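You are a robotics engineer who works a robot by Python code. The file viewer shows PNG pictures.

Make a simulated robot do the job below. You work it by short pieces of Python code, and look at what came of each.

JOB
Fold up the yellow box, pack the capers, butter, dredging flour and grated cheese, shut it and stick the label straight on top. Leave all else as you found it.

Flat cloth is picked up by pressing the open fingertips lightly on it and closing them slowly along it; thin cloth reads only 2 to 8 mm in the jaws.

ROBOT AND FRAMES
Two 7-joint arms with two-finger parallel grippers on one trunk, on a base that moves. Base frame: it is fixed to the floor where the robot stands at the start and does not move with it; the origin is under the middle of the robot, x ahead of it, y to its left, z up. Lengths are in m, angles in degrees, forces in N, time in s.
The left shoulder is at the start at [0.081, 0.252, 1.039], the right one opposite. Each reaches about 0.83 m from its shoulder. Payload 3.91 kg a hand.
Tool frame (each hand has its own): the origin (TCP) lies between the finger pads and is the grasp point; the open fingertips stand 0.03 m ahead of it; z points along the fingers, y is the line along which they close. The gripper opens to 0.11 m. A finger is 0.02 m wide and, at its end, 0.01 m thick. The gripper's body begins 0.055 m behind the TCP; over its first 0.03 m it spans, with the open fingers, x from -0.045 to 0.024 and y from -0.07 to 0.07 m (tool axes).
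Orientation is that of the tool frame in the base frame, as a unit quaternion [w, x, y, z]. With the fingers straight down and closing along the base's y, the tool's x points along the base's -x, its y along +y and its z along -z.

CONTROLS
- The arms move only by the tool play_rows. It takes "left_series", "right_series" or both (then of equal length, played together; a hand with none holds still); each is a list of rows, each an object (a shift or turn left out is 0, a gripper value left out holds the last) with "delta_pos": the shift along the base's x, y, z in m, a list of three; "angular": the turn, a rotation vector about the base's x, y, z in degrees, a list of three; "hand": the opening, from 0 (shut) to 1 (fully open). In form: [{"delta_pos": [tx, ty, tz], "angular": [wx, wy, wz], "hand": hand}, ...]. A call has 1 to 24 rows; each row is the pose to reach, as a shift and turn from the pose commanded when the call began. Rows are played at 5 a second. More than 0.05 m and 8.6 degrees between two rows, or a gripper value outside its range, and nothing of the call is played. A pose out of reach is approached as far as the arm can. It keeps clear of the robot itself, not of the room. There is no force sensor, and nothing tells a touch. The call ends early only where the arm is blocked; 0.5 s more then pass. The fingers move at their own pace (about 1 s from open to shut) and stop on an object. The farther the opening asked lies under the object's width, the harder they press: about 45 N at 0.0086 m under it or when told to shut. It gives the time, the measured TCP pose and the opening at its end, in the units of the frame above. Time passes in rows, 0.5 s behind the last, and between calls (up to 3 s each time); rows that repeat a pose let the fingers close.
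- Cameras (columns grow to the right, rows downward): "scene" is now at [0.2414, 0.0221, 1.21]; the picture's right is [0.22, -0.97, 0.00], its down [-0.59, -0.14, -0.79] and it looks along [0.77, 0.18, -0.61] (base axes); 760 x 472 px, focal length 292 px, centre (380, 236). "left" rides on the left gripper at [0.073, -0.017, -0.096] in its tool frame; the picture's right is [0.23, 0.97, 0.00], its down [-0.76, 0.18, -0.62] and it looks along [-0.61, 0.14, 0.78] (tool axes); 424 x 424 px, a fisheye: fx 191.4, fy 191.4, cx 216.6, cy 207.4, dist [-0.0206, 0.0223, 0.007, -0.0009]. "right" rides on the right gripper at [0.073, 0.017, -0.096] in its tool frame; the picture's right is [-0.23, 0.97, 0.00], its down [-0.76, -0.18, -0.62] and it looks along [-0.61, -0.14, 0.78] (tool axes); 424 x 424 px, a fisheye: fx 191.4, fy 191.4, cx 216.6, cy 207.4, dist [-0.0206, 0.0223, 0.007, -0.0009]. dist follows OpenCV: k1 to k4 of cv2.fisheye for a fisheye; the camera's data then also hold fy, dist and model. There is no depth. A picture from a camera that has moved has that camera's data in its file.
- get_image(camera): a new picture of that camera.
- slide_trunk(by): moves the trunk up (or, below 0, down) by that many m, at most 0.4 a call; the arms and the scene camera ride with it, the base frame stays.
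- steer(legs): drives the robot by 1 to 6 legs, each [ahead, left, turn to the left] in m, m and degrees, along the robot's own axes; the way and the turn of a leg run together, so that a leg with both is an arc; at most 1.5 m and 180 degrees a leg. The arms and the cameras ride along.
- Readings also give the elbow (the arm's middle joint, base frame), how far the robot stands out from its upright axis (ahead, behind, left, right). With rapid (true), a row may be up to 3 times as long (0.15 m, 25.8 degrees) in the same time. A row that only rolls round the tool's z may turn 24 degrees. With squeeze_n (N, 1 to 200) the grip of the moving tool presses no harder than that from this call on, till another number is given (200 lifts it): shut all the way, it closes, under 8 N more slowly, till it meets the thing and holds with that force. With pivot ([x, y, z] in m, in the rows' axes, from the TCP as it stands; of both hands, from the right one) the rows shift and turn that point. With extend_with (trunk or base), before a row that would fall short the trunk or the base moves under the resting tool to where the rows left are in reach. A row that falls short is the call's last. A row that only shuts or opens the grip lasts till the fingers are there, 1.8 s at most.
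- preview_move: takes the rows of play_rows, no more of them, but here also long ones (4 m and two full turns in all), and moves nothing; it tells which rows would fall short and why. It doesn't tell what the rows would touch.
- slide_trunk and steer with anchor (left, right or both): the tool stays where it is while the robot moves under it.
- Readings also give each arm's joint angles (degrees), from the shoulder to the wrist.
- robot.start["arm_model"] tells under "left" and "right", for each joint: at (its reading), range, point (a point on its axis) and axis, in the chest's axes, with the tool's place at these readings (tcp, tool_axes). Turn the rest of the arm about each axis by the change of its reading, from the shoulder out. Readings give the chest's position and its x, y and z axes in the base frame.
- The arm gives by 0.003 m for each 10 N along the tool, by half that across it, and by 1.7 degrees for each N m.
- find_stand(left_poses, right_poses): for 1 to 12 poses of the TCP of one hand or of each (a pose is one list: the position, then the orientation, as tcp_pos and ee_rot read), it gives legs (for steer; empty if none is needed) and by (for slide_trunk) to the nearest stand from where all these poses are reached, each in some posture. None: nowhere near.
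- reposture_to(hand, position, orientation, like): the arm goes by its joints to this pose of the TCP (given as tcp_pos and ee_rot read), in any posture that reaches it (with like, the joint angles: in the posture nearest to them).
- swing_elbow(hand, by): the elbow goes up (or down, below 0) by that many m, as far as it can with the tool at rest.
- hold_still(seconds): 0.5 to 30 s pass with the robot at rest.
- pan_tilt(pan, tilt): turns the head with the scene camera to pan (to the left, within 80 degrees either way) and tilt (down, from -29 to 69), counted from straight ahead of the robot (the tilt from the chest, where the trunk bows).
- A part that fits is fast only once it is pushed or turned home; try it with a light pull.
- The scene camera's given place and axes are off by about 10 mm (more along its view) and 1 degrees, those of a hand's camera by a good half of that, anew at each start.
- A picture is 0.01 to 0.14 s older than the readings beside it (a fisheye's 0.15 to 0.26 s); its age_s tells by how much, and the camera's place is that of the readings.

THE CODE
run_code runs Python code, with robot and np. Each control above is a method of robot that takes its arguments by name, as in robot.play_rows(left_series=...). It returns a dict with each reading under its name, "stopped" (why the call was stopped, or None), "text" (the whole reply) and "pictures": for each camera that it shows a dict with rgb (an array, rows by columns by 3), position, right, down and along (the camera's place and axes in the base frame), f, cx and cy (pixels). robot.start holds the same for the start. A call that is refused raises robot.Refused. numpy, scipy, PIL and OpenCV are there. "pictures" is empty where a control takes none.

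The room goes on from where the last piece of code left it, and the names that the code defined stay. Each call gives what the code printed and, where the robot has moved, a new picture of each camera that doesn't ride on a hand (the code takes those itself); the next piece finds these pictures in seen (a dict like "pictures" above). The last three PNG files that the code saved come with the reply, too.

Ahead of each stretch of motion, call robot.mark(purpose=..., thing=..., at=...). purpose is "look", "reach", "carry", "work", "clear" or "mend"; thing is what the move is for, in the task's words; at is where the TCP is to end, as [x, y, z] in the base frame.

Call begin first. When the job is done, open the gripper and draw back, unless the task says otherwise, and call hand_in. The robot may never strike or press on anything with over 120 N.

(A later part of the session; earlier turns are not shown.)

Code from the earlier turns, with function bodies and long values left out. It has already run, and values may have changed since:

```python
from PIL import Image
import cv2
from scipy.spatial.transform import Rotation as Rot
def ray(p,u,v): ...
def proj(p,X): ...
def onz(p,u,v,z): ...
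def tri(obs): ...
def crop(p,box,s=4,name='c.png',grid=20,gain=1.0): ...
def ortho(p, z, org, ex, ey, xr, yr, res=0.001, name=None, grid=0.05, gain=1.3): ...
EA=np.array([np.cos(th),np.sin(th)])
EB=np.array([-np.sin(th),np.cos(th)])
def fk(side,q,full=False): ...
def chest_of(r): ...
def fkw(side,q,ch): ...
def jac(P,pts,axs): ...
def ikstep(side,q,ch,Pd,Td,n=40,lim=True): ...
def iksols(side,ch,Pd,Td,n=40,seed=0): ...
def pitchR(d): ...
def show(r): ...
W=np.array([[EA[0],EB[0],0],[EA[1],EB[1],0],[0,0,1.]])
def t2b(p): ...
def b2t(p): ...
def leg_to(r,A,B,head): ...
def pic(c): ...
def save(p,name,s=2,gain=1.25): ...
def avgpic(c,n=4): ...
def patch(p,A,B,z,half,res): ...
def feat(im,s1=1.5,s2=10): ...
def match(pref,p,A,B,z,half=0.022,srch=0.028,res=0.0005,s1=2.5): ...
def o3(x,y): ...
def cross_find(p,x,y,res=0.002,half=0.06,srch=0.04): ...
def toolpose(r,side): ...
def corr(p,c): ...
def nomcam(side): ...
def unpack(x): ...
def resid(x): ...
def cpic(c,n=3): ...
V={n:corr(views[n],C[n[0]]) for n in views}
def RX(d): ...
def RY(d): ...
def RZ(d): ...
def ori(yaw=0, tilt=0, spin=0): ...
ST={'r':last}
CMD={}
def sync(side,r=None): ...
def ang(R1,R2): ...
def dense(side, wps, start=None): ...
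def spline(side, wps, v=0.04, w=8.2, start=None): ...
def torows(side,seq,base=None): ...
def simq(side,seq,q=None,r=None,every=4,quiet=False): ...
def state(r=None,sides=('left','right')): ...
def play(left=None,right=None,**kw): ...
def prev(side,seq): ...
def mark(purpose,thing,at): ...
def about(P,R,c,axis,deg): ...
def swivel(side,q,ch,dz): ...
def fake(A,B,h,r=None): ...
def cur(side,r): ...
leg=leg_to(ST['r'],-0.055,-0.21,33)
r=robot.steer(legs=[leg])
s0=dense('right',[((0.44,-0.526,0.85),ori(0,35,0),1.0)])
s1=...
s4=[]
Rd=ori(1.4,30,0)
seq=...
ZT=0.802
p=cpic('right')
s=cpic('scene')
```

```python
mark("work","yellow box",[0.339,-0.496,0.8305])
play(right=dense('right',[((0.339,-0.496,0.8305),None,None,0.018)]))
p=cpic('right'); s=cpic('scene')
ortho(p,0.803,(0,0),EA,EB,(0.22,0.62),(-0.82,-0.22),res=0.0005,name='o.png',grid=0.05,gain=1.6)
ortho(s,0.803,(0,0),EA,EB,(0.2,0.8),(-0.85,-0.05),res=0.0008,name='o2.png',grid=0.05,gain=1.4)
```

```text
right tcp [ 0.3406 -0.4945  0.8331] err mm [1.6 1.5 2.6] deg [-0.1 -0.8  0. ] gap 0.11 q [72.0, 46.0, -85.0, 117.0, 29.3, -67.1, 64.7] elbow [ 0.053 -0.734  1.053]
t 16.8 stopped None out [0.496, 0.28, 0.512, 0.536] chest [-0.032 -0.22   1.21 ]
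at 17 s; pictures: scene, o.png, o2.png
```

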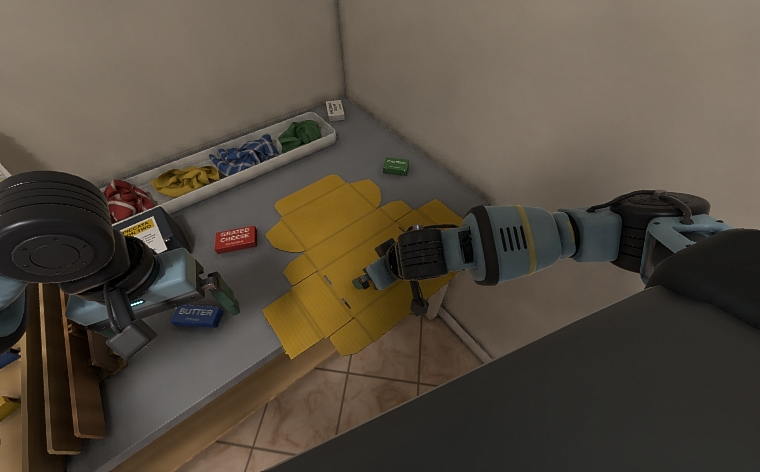

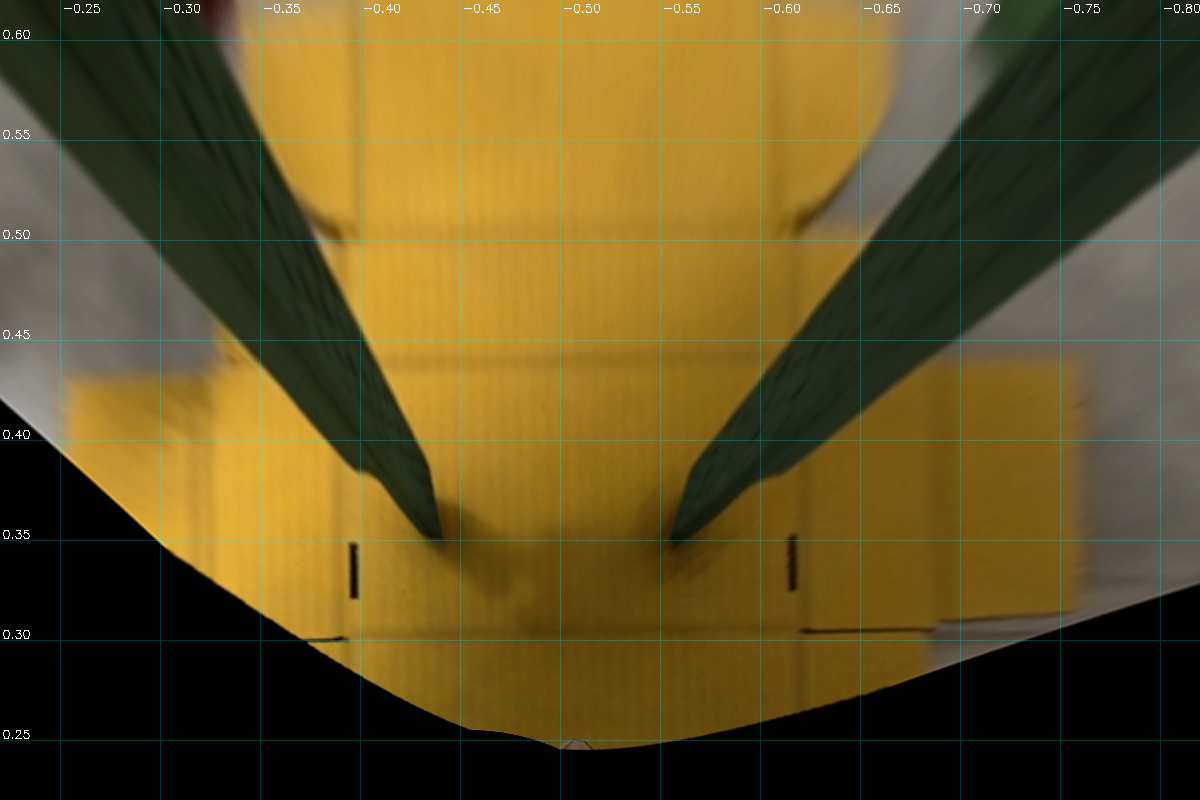

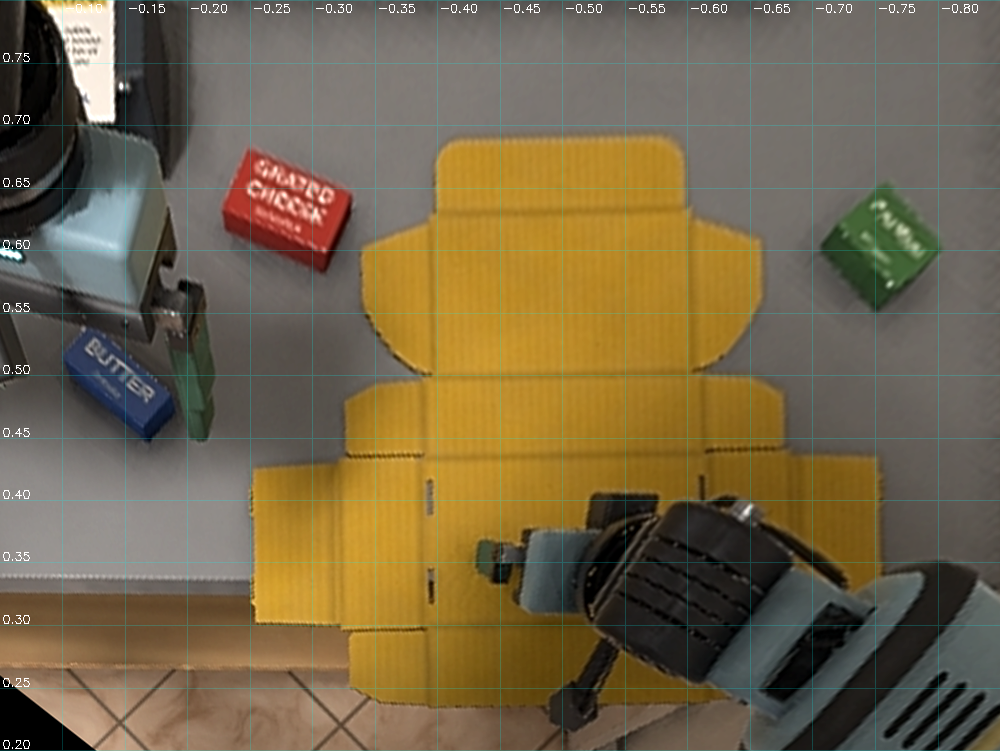

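```python
HA,HB,HW=0.068,0.1155,0.065
ANG0=dict(F=0,K=0,L=0,T=0,FL=0,FR=0,KL=0,KR=0,DL=0,DR=0,SL=0,SR=0,PL=0,PR=0,IL=0,IR=0)
def H(R=np.eye(3),t=(0,0,0)):
    M=np.eye(4); M[:3,:3]=R; M[:3,3]=t; return M
def panels(box):
    a=dict(ANG0); a.update(box.get('ang',{}))
    M=H(RZ(box['yaw'])@RY(box.get('pitch',0))@RX(box.get('roll',0)),box['c']); out={}
    def child(Mp,t,az,d): return Mp@H(RZ(az),t)@H(RY(-d))     # x leads away from the crease
    def rect(l,w): return [(0,-w),(l,-w),(l,w),(0,w)]
    out['base']=(M,[(-HA,-HB),(HA,-HB),(HA,HB),(-HA,HB)])
    MF=child(M,(-HA,0,0),180,a['F']); MK=child(M,(HA,0,0),0,a['K'])
    out['F']=(MF,rect(HW,0.113)); out['K']=(MK,rect(HW,0.113))
    ML=child(MK,(HW,0,0),0,a['L']); out['L']=(ML,rect(0.131,0.105))
    out['T']=(child(ML,(0.131,0,0),0,a['T']),[(0,-.1),(.043,-.1),(.058,-.085),(.058,.085),(.043,.1),(0,.1)])
    for n,s in (('L',1),('R',-1)):
        ear=[(0,0.002),(0.063,0.002),(0.063,0.048),(0.04,0.062),(0,0.063)]
        out['F'+n]=(child(MF,(0,-s*0.113,0),-s*90,a['F'+n]),[(x,s*y) for x,y in ear])
        out['K'+n]=(child(MK,(0,s*0.113,0),s*90,a['K'+n]),[(x,-s*y) for x,y in ear])
        out['D'+n]=(child(ML,(0,s*0.105,0),s*90,a['D'+n]),[(x,-s*y) for x,y in [(0,0.002),(0.017,0.008),(0.033,0.022),(0.048,0.042),(0.057,0.068),(0.057,0.106),(0,0.122)]])
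        MS=child(M,(0,s*HB,0),s*90,a['S'+n]); out['S'+n]=(MS,rect(0.066,0.068))
        MP=child(MS,(0.066,0,0),0,a['P'+n]); out['P'+n]=(MP,rect(0.007,0.064))
        out['I'+n]=(child(MP,(0.007,0,0),0,a['I'+n]),rect(0.064,0.063))
    return out
def poly3(pn):
    M,pl=pn; pl=np.array(pl); return (M[:3,:2]@pl.T).T+M[:3,3]
def draw(p,box,s=3,bx=None,gain=1.4,only=None,name=None,col=(0,255,255)):
    h,w=p['rgb'].shape[:2]; x0,y0,x1,y1=bx or (0,0,w,h)
    im=crop(p,(x0,y0,x1,y1),s=s,name=None,gain=gain,grid=20); ov=im.copy()
    for k,pn in (panels(box).items() if box else []):
        if only and k not in only: continue
        Q=poly3(pn); Q=np.vstack([np.linspace(Q[i],Q[(i+1)%len(Q)],12) for i in range(len(Q))])
        uv=(proj(p,Q@W.T)-[x0,y0]+0.5)*s
        if np.abs(uv).max()<2e4: cv2.polylines(ov,[(uv*8).astype(np.int32)],True,col,1,cv2.LINE_AA,3)
    im=cv2.addWeighted(im,0.45,ov,0.55,0)
    if name: Image.fromarray(im).save(name)
    return im
def boxpts(x,y,z,d=0.004):
    g=[np.linspace(a,b,max(2,int(np.ceil(abs(b-a)/d))+1)) for a,b in (x,y,z)]
    P=np.stack(np.meshgrid(*g,indexing='ij'),-1); m=np.zeros(P.shape[:3],bool); m[[0,-1]]=1; m[:,[0,-1]]=1; m[:,:,[0,-1]]=1
    return P[m]
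_G={}
def gparts(side,h):
    if side not in _G:
        sy=-0.017 if side=='left' else 0.017
        _G[side]={'body':np.vstack([boxpts((-.045,.024),(-.07,.07),(-.115,-.055),.006),boxpts((-.05,.05),(-.05,.05),(-.25,-.115),.01)]),'cam':boxpts((.055,.105),(sy-.024,sy+.024),(-.13,-.08),.006)}
        _G['f']=np.vstack([boxpts((-.01,.01),(0,.01),(.01,.03),.003),boxpts((-.012,.012),(0,.016),(-.055,.01),.004)])
    g=h*0.055; f=_G['f']
    return dict(_G[side],**{'f+':f+[0,g,0],'f-':(f+[0,g,0])*[1,-1,1]})
def pdist(pn,Q):
    M,pl=pn; L=(Q-M[:3,3])@M[:3,:3]; pl=np.array(pl); d=np.full(len(Q),9.); sg=[]
    for i in range(len(pl)):
        a,b=pl[i],pl[(i+1)%len(pl)]; t=np.clip((L[:,:2]-a)@(b-a)/((b-a)@(b-a)),0,1)
        d=np.minimum(d,np.linalg.norm(L[:,:2]-a-t[:,None]*(b-a),axis=1)); sg.append((b-a)[0]*(L[:,1]-a[1])-(b-a)[1]*(L[:,0]-a[0]))
    sg=np.array(sg); d[(sg>=0).all(0)|(sg<=0).all(0)]=0
    return np.hypot(d,L[:,2])
EDGE=0.336; TZ=0.80
def clear(side,seq,box,thr=0.012,other=None,sub=2,start=None,skip=()):
    prevp=start or CMD[side]
    from scipy.spatial import cKDTree
    if other: os_='left' if side=='right' else 'right'; tree=cKDTree(np.vstack(list(gparts(os_,other[2]).values()))@other[1].T+other[0])
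    for i,(P,R,h) in enumerate(seq):
        bx=box[i] if isinstance(box,list) else box; pn=panels(bx); res={}
        for k in range(1,sub+1):
            s=k/sub; P_=prevp[0]+(P-prevp[0])*s; R_=Rot.from_rotvec(Rot.from_matrix(R@prevp[1].T).as_rotvec()*s).as_matrix()@prevp[1]
            for gn,G in gparts(side,prevp[2]+(h-prevp[2])*s).items():
                Q=G@R_.T+P_
                ds={n:pdist(v,Q).min() for n,v in pn.items() if n not in skip}
                ds['table']=np.hypot(np.maximum(EDGE-Q[:,0],0),np.maximum(Q[:,2]-TZ,0)).min(); ds['wall']=(Q[:,1]+0.87).min()
                if other: ds['hand']=tree.query(Q)[0].min()-0.015
                for n,d in ds.items():
                    if d<thr: res[gn+':'+n]=min(res.get(gn+':'+n,9),d)
        if res: print(i,np.round(P,3),' '.join('%s %.0f'%(k,v*1e3) for k,v in res.items()))
        prevp=(P,R,h)
BOX=dict(c=np.array([0.371,-0.505,0.8015]),yaw=1.0,ang={})
Rp=ori(1.0,90,90)
seq=spline('right',[((0.335,-0.496,0.86),ori(-0.5,30,10),1.0,0.02),((0.255,-0.50,0.885),ori(0,42,70),0.85),((0.222,-0.505,0.86),ori(1,50,90),0.8),((0.235,-0.505,0.815),ori(1,72,90),0.6),((0.275,-0.506,0.8015),Rp,0.3)])
print(len(seq)); clear('right',seq,BOX); simq('right',seq); prev('right',seq)
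draw(s,BOX,s=4,bx=(220,150,480,380),name='c.png'); draw(p,BOX,s=2,name='c2.png')
```

```text
17
0 [ 0.337 -0.496  0.853] f+:base 7 f+:table 9 f-:base 11
3 [ 0.317 -0.496  0.874] [ 80.  50. -92. 127.  27. -71.  43.] elbow [ 0.05 -0.75  1.09] wrist [ 0.21 -0.49  1.03] 
7 [ 0.269 -0.499  0.884] [  82.   57. -102.  138.   13.  -70.   22.] elbow [ 0.02 -0.77  1.11] wrist [ 0.15 -0.5   1.03] 
11 [ 0.222 -0.505  0.86 ] [  78.   62. -115.  140.  -16.  -67.    4.] elbow [-0.01 -0.78  1.1 ] wrist [ 0.08 -0.51  0.98] 
15 [ 0.253 -0.505  0.805] [  60.   51. -114.  114.  -66.  -72.   32.] elbow [-0.01 -0.74  1.02] wrist [ 0.06 -0.51  0.83] 
16 [ 0.275 -0.506  0.802] [  59.   47. -112.  105.  -73.  -75.   38.] elbow [ 0.   -0.72  1.01] wrist [ 0.09 -0.51  0.8 ] 
every row is in reach
at 17 s; pictures: scene, c.png, c2.png
```

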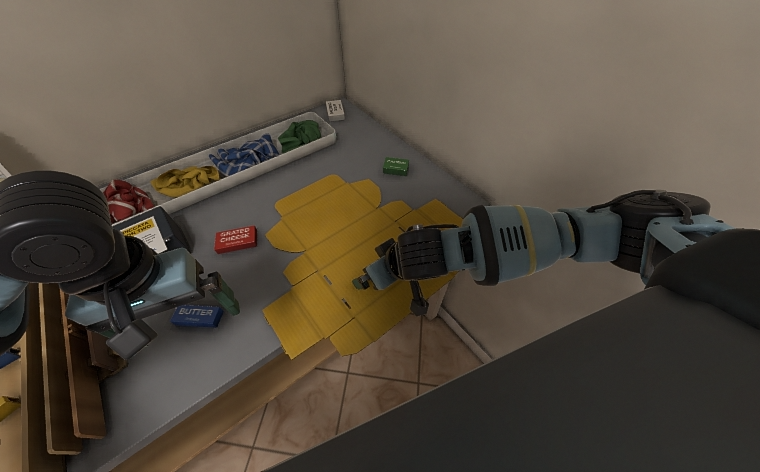

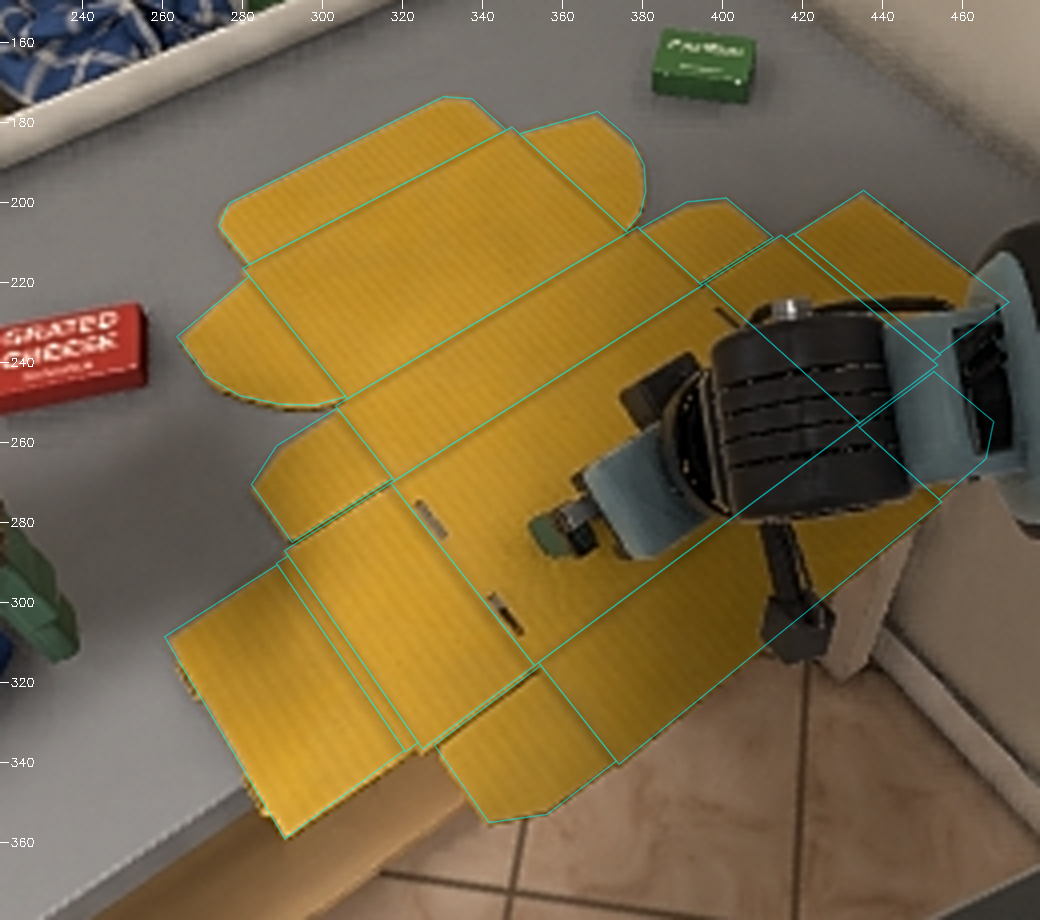

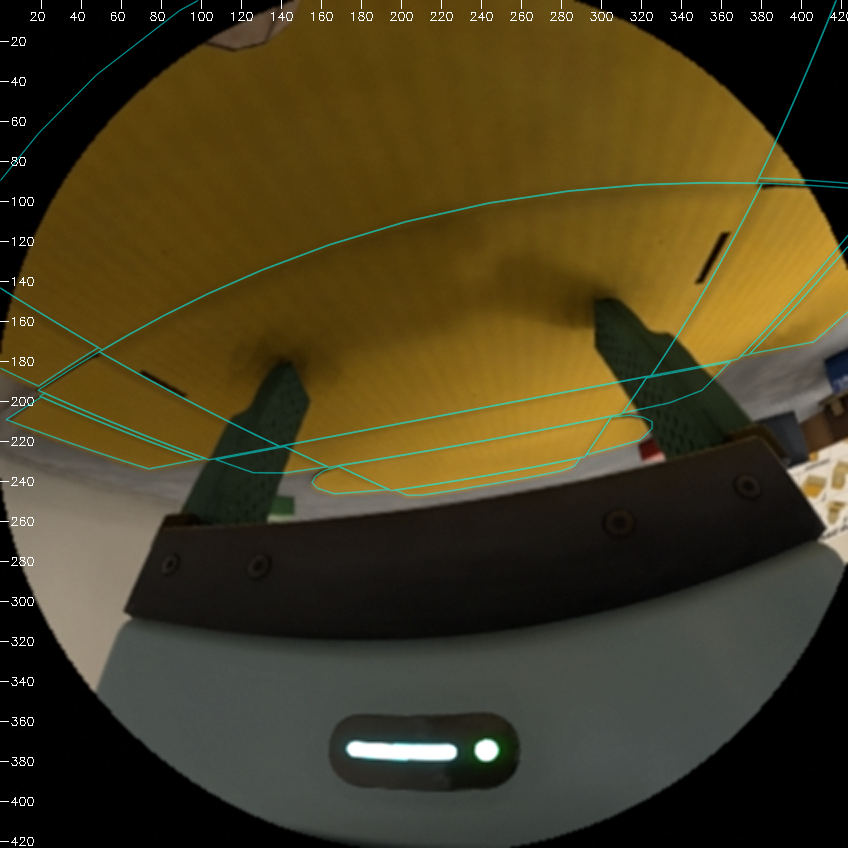

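```python
seq=spline('right',[((0.335,-0.494,0.86),ori(-0.5,30,10),1.0,0.02),((0.255,-0.475,0.885),ori(0,42,70),0.85),((0.222,-0.47,0.86),ori(1,50,90),0.8),((0.235,-0.485,0.815),ori(1,72,90),0.6),((0.272,-0.504,0.8018),Rp,0.3),((0.2895,-0.5065,0.8018),Rp,0.22,0.009)])
clear('right',seq,BOX,thr=0.006); simq('right',seq)
mark("reach","yellow box",[0.2895,-0.5065,0.8018])
play(right=seq)
p=cpic('right'); s=cpic('scene'); draw(s,BOX,s=4,bx=(220,150,520,400),name='c.png'); draw(p,BOX,s=2,name='c2.png')
```

```text
18 [ 0.289 -0.506  0.802] body:F 4
3 [ 0.317 -0.489  0.874] [ 80.  49. -92. 127.  27. -72.  44.] elbow [ 0.06 -0.75  1.08] wrist [ 0.21 -0.48  1.03] 
7 [ 0.269 -0.478  0.884] [  83.   52. -103.  138.   13.  -74.   24.] elbow [ 0.04 -0.76  1.1 ] wrist [ 0.15 -0.47  1.03] 
11 [ 0.222 -0.47   0.86 ] [  79.   54. -117.  141.  -15.  -75.    6.] elbow [ 0.03 -0.76  1.08] wrist [ 0.08 -0.47  0.98] 
15 [ 0.255 -0.497  0.805] [  64.   49. -118.  113.  -64.  -76.   33.] elbow [ 0.01 -0.73  1.02] wrist [ 0.07 -0.5   0.83] 
18 [ 0.289 -0.506  0.802] [  64.   45. -117.  104.  -70.  -77.   40.] elbow [ 0.02 -0.72  1.01] wrist [ 0.1  -0.51  0.8 ] 
right tcp [ 0.2882 -0.5064  0.8011] err mm [-1.3  0.1 -0.7] deg [-0.  -0.2 -0.2] gap 0.0239 q [64.2, 44.8, -117.4, 103.8, -69.5, -77.7, 39.8] elbow [ 0.026 -0.718  1.011]
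t 21.3 stopped None out [0.449, 0.28, 0.512, 0.545] chest [-0.031 -0.22   1.21 ]
at 21 s; pictures: scene, c.png, c2.png
```

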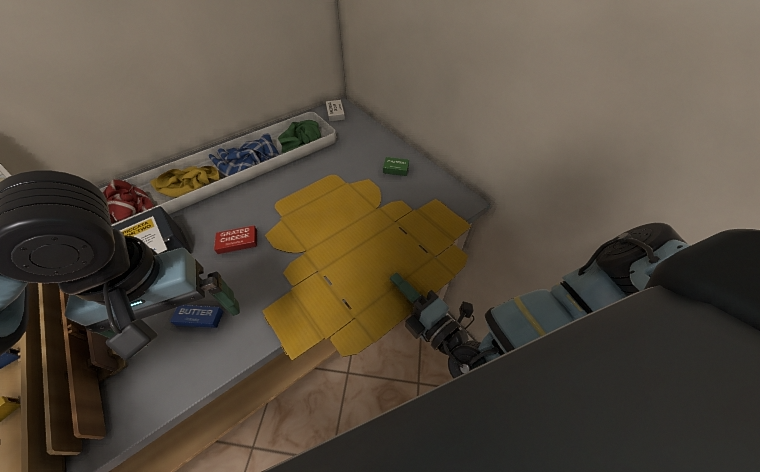

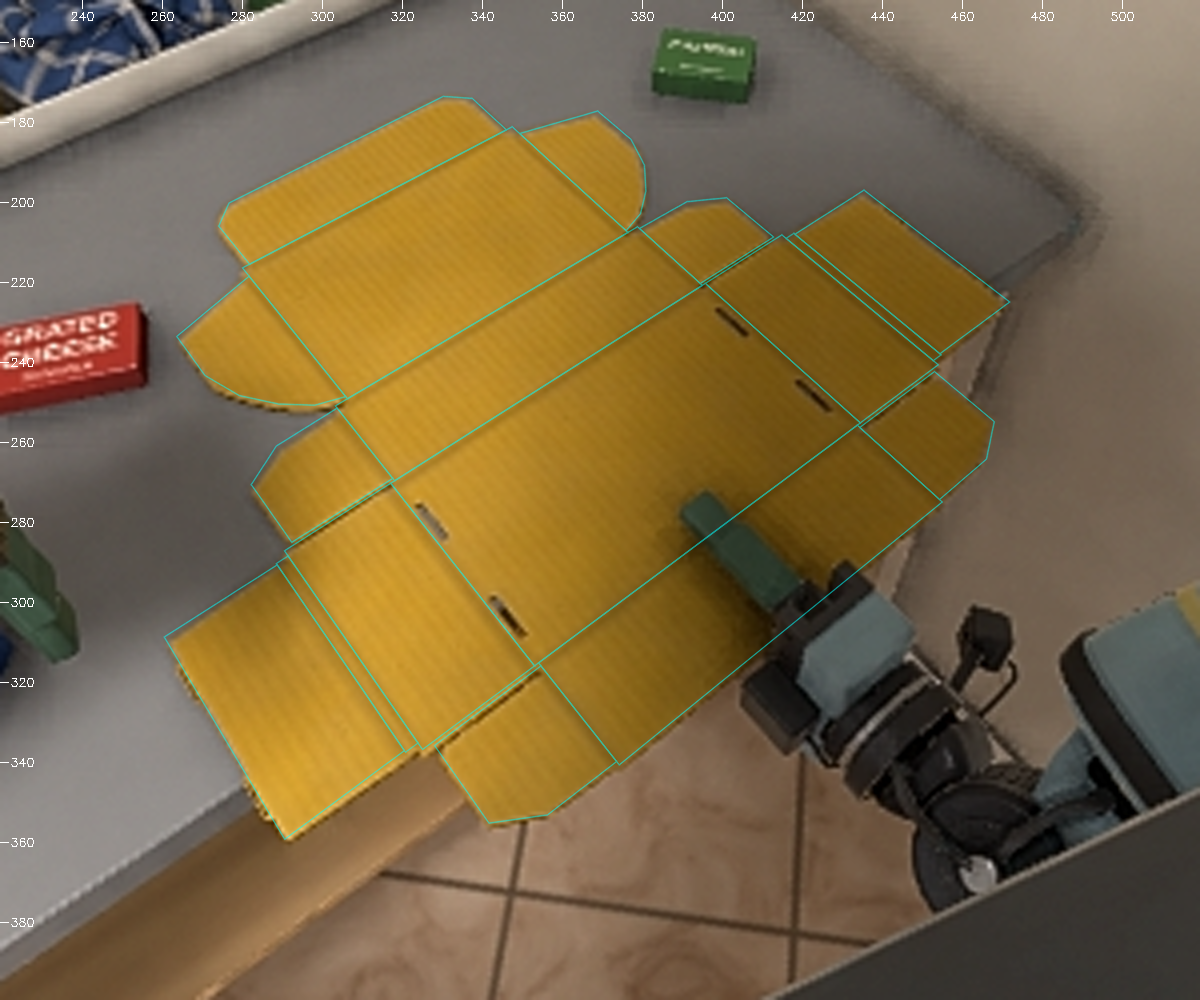

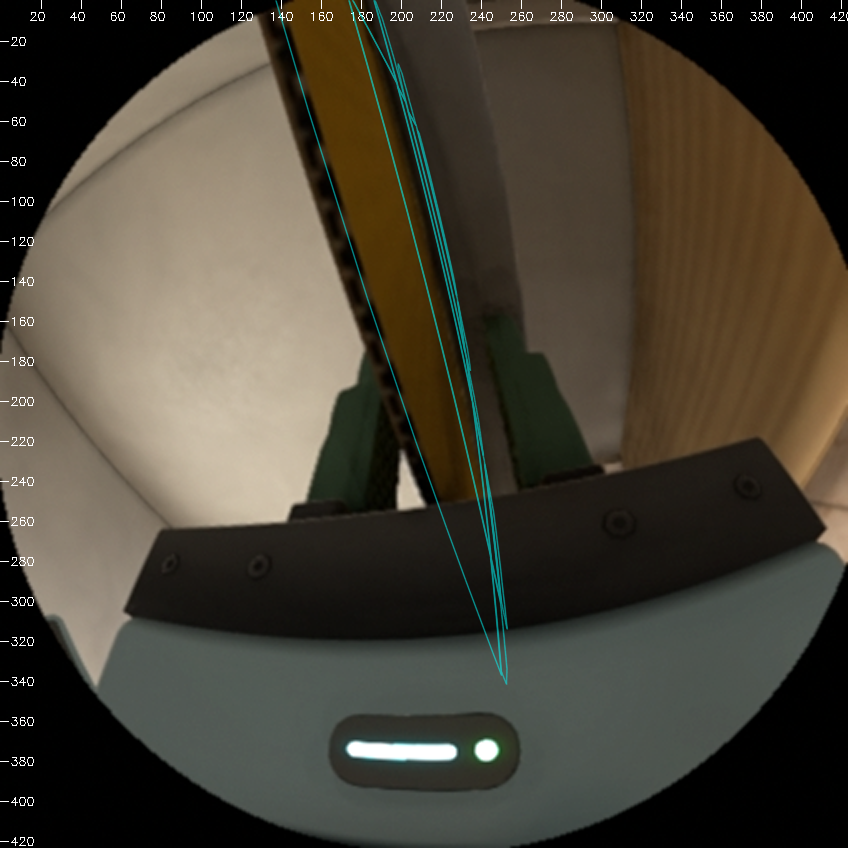

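```python
mark("work","yellow box",[0.345,-0.506,0.935])
P0=np.array([0.2895,-0.5065,0.8022])
play(right=[(P0,Rp,0.0)])
AX=RZ(1.0)@np.array([0,1.,0]); FW=RZ(1.0)@np.array([1.,0,0]); PIV=np.array([0.371,-0.505,0.8025])+FW*HA
def pitched(d,shift):
    P,R=about(P0,Rp,PIV,AX,d); return (P+np.array(shift)+np.array([0,0,0.001*min(1,d/20)]),R,0.0)
def heldbox(P,R,ang):
    Q=R@Rp.T; c=P+Q@(np.array([0.371,-0.505,0.8022])-P0); e=Rot.from_matrix(Q@RZ(1.0)).as_euler('ZYX',degrees=True)
    if abs(e[2])>90: e=[e[0]-180*np.sign(e[0]),180-e[1],e[2]-180*np.sign(e[2])]
    return dict(c=c,yaw=e[0],pitch=e[1],roll=e[2],ang=ang)
sh=lambda d: -FW*0.05*(d/105)**2
seq=[pitched(d,sh(d)) for d in (3,8,14,21,28,35,42,49,55,60)]
play(right=seq)
p=cpic('right'); s=cpic('scene'); b=heldbox(*CMD['right'][:2],dict(K=60)); draw(s,b,s=4,bx=(220,150,520,400),name='c.png'); draw(p,b,s=2,name='c2.png')
```

```text
right tcp [ 0.2884 -0.5066  0.8009] err mm [-1.1 -0.1 -1.3] deg [ 0.1 -0.2 -0.2] gap 0.0026 q [64.2, 44.8, -117.3, 103.9, -69.5, -77.6, 39.8] elbow [ 0.026 -0.718  1.011]
t 21.8 stopped None out [0.449, 0.28, 0.512, 0.545] chest [-0.031 -0.22   1.21 ]
right tcp [ 0.3487 -0.505   0.9346] err mm [1.  0.5 1.8] deg [-0.2 -0.8  0.2] gap 0.0028 q [110.1, 47.9, -112.1, 124.6, 46.8, -60.5, -15.6] elbow [ 0.091 -0.755  1.195]
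t 24.2 stopped None out [0.494, 0.28, 0.512, 0.553] chest [-0.031 -0.22   1.21 ]
at 24 s; pictures: scene, c.png, c2.png
```

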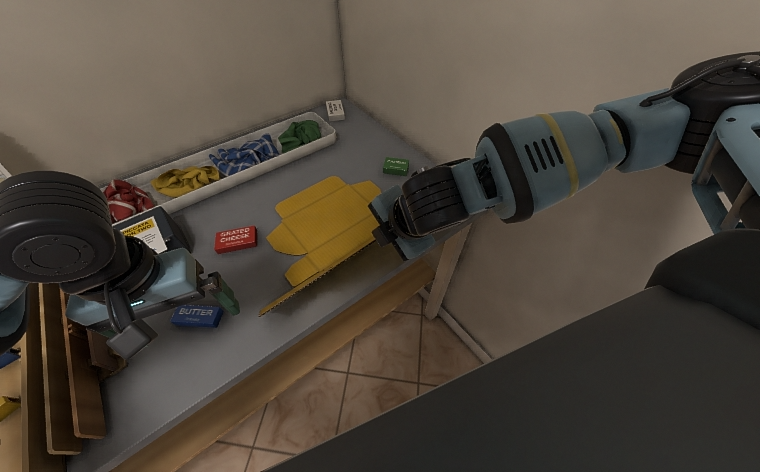

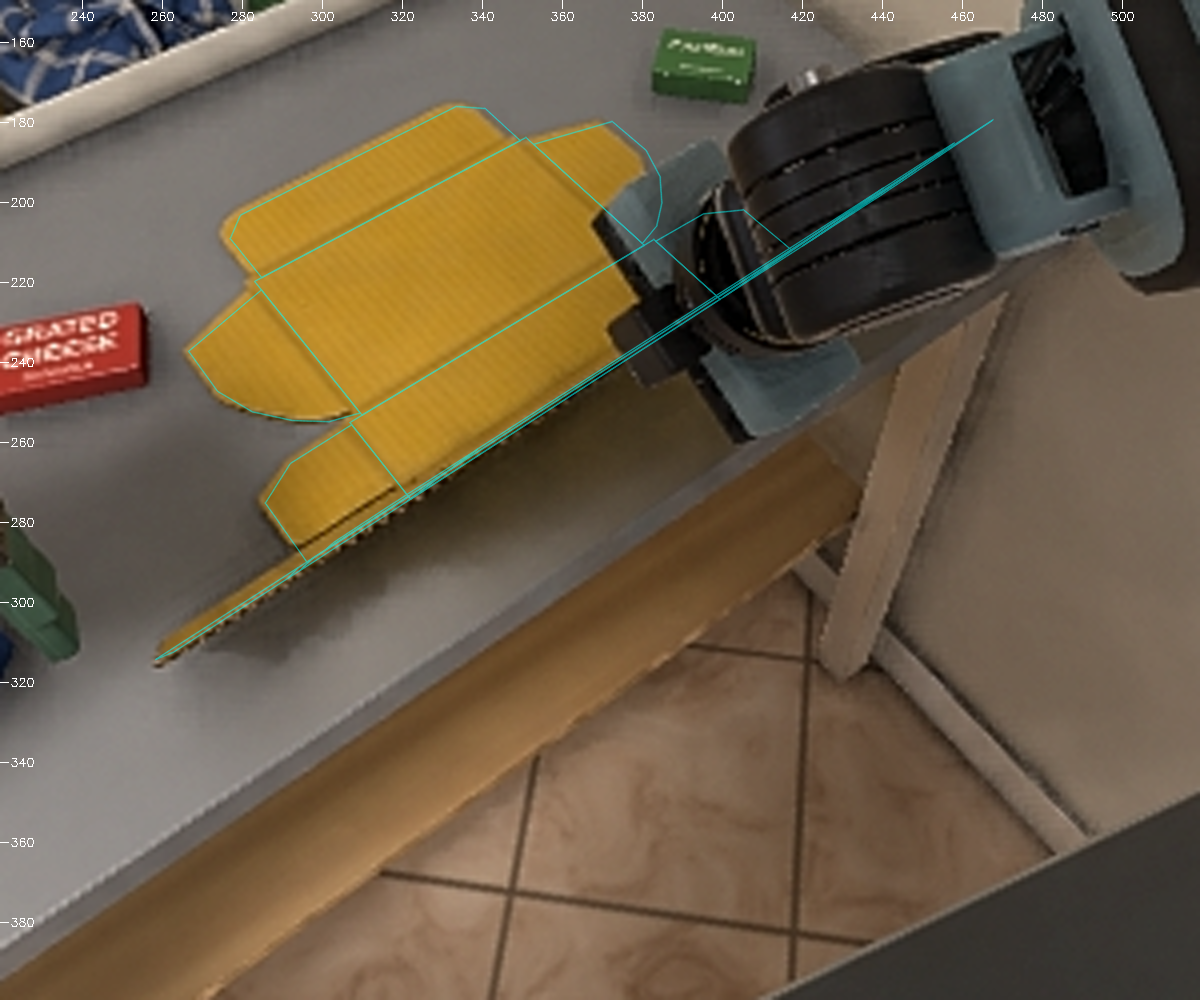

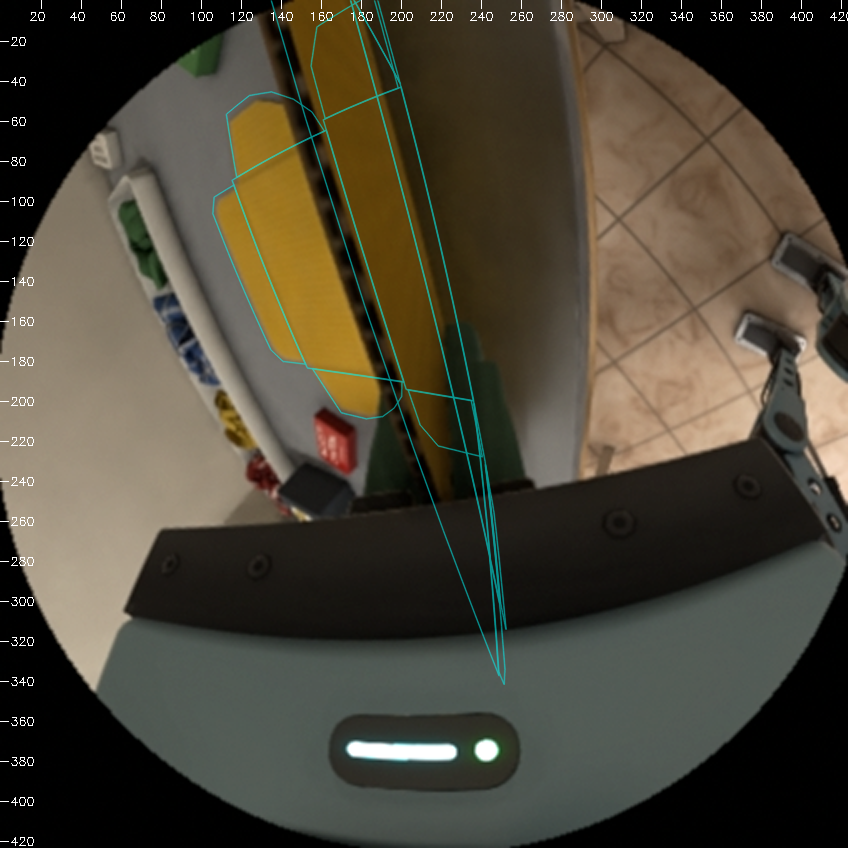

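```python
l=cpic('left'); P_,T_=toolpose(ST['r'],'right'); b=heldbox(W.T@P_,W.T@T_,dict(K=59.2))
a1=draw(l,b,s=6,bx=(0,90,200,280)); a0=draw(l,None,s=6,bx=(0,90,200,280),gain=1.8)
Image.fromarray(a1).save('c.png'); Image.fromarray(a0).save('c2.png')
```

```text
at 24 s; pictures: c.png, c2.png
```

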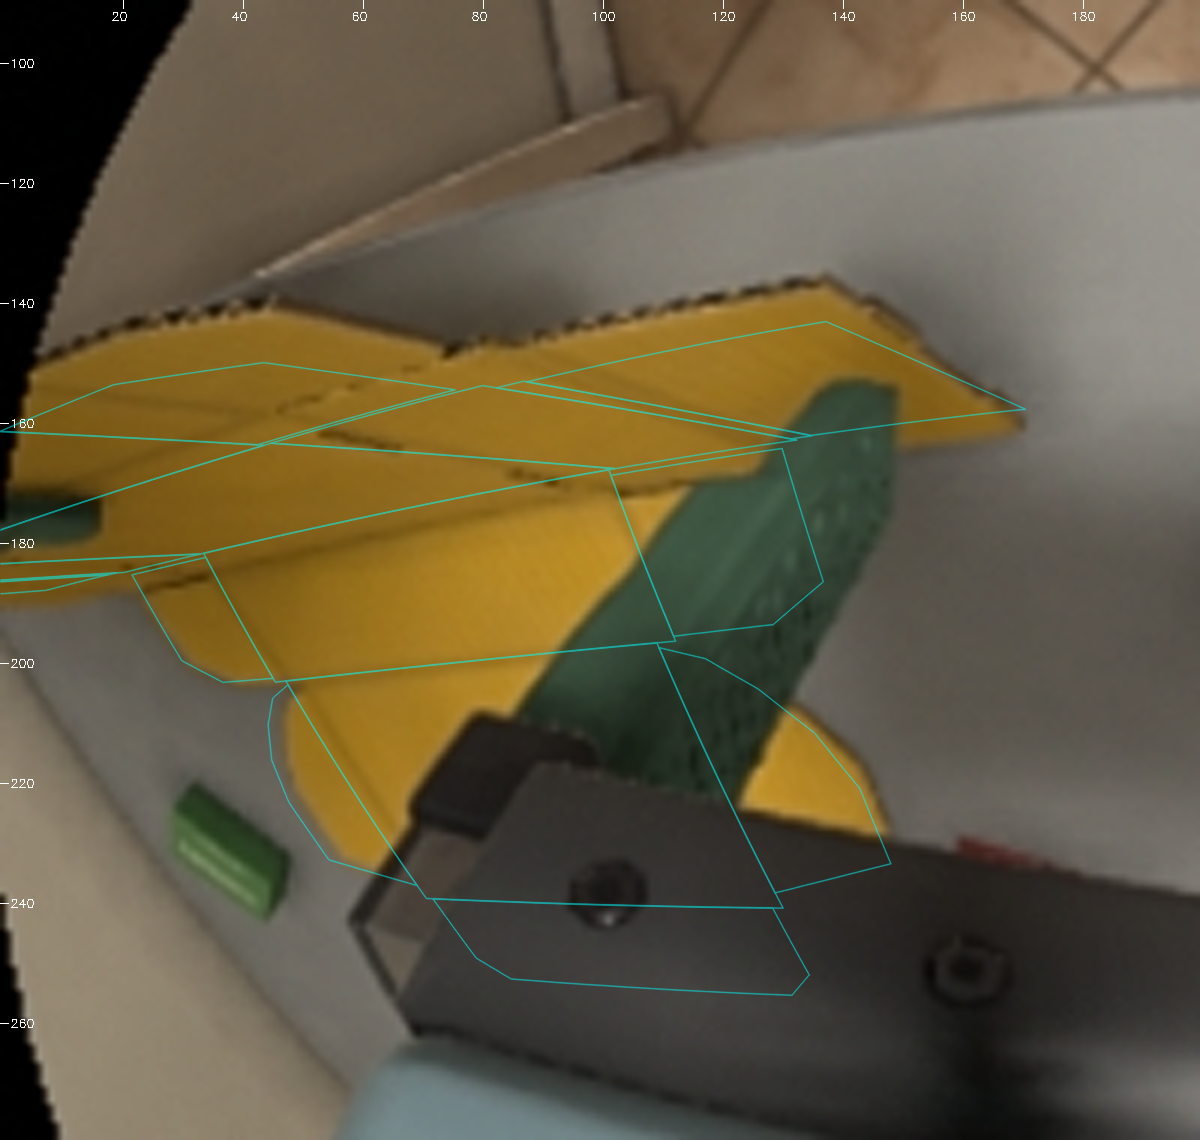

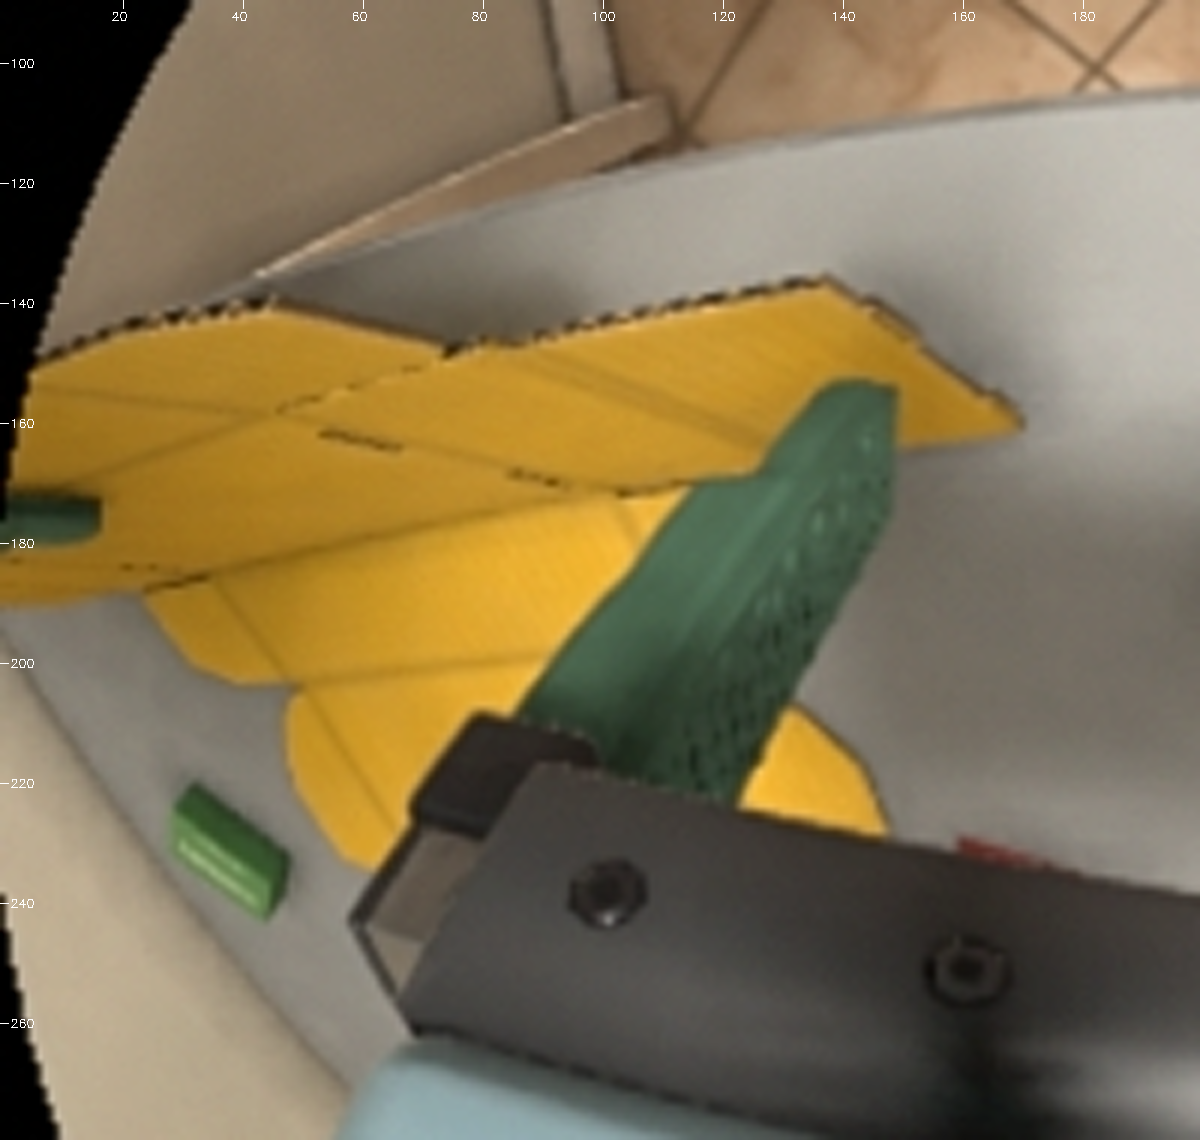

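```python
def drawg(im,p,side,s,bx,pose=None,col=(255,0,255)):
    if pose is None:
        P,T=toolpose(ST['r'],side); g=ST['r'][side+'_finger_gap']/2
    else: P,T,g=W@pose[0],W@pose[1],pose[2]*0.055
    for sg in (1,-1):
        for Q in ([(-.01,g,-.055),(-.01,g,.03),(.01,g,.03),(.01,g,-.055)],[(-.01,g+.01,-.055),(-.01,g+.01,.03),(.01,g+.01,.03),(.01,g+.01,-.055)]):
            Q=np.array(Q)*[1,sg,1]; Q=np.vstack([np.linspace(Q[i],Q[i+1],8) for i in range(3)])
            uv=(proj(p,Q@T.T+P)-np.array(bx[:2])+0.5)*s
            cv2.polylines(im,[(uv*8).astype(np.int32)],False,col,1,cv2.LINE_AA,3)
    return im
print(b)
bx=(0,90,200,280); im=drawg(draw(l,b,s=6,bx=bx),l,'right',6,bx); Image.fromarray(im).save('c.png')
print(b2t(l['position']),b2t(ST['r']['left_tcp_pos']))
ortho(l,0.802,(0,0),EA,EB,(0.3,0.7),(-0.8,-0.05),res=0.0008,name='o.png',grid=0.05,gain=1.4)
ortho(s,0.802,(0,0),EA,EB,(0.3,0.7),(-0.8,-0.05),res=0.0008,name='o2.png',grid=0.05,gain=1.4)
```

```text
{'c': array([ 0.3904, -0.5043,  0.8646]), 'yaw': np.float64(0.8502626928112658), 'pitch': np.float64(59.18745752867035), 'roll': np.float64(-0.41097731642976687), 'ang': {'K': 59.2}}
[ 0.301  -0.1735  1.0872] [ 0.3752 -0.175   0.9886]
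at 24 s; pictures: c.png, o.png, o2.png
```

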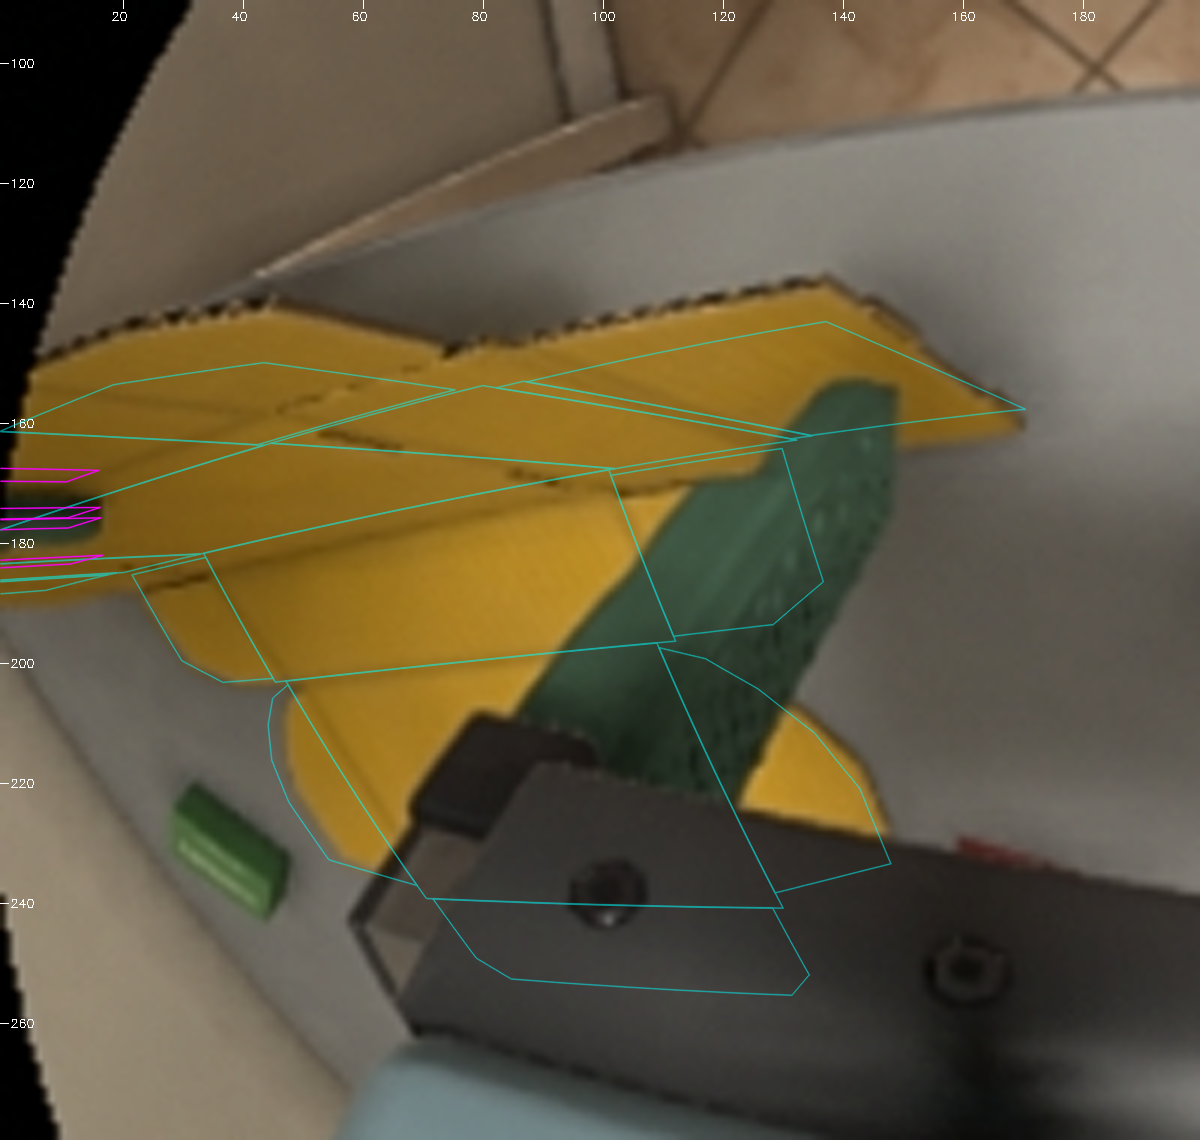

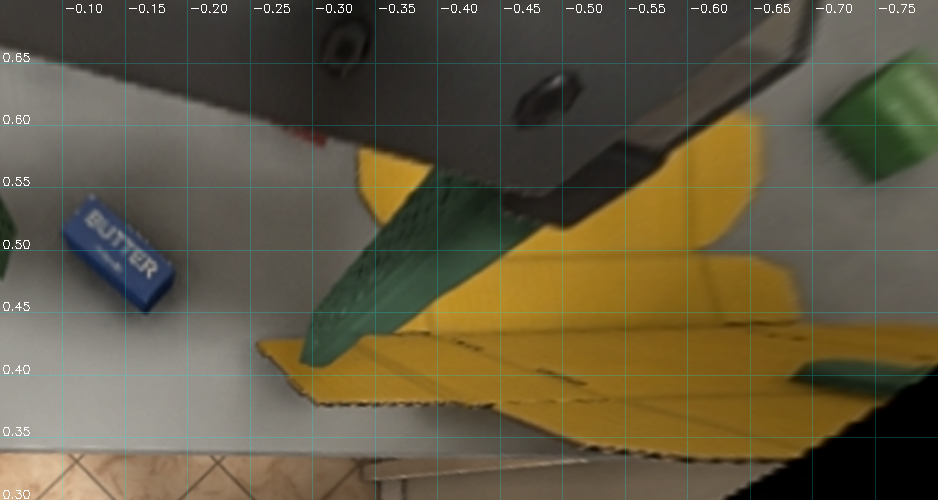

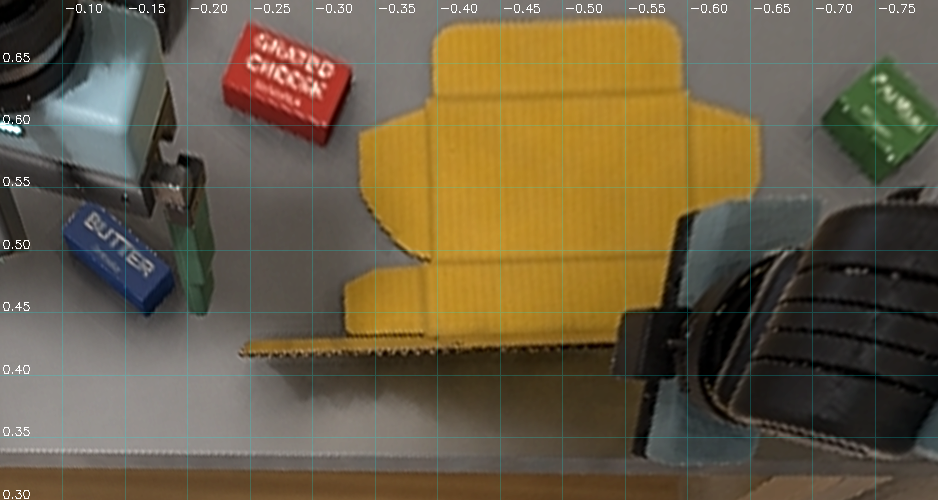

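```python
sh=lambda d: -FW*0.05*(d/105)**2
seq=[pitched(d,sh(d)+np.array([0,0,0.001*np.clip((d-80)/20,0,1)])) for d in (66,73,80,87,94,100,106,111,114)]
simq('right',seq); prev('right',seq)
mark("work","yellow box",seq[-1][0])
play(right=seq)
p=cpic('right'); s=cpic('scene'); l=cpic('left'); b=heldbox(*CMD['right'][:2],dict(K=114)); draw(s,b,s=4,bx=(220,150,520,400),name='c.png'); draw(p,b,s=2,name='c2.png'); draw(l,b,s=5,bx=(0,90,220,280),name='c3.png')
```

```text
3 [ 0.397 -0.505  0.953] [ 116.   33. -110.   96.   92.  -71.  -44.] elbow [ 0.16 -0.7   1.23] wrist [ 0.39 -0.5   1.14] 
7 [ 0.436 -0.504  0.944] [ 110.   14. -109.   57.  110.  -94.  -66.] elbow [ 0.22 -0.61  1.2 ] wrist [ 0.5  -0.5   1.12] 
8 [ 0.441 -0.504  0.941] [ 108.   10. -110.   50.  111.  -97.  -69.] elbow [ 0.23 -0.59  1.19] wrist [ 0.52 -0.5   1.11] 
every row is in reach
right tcp [ 0.4413 -0.5019  0.9435] err mm [0.7 2.  2.3] deg [-0.2 -0.1  0.1] gap 0.0026 q [108.0, 10.2, -108.5, 49.2, 109.9, -97.7, -69.4] elbow [ 0.231 -0.587  1.189]
t 26.4 stopped None out [0.691, 0.28, 0.512, 0.361] chest [-0.032 -0.22   1.21 ]
at 26 s; pictures: scene, c.png, c2.png, c3.png
```

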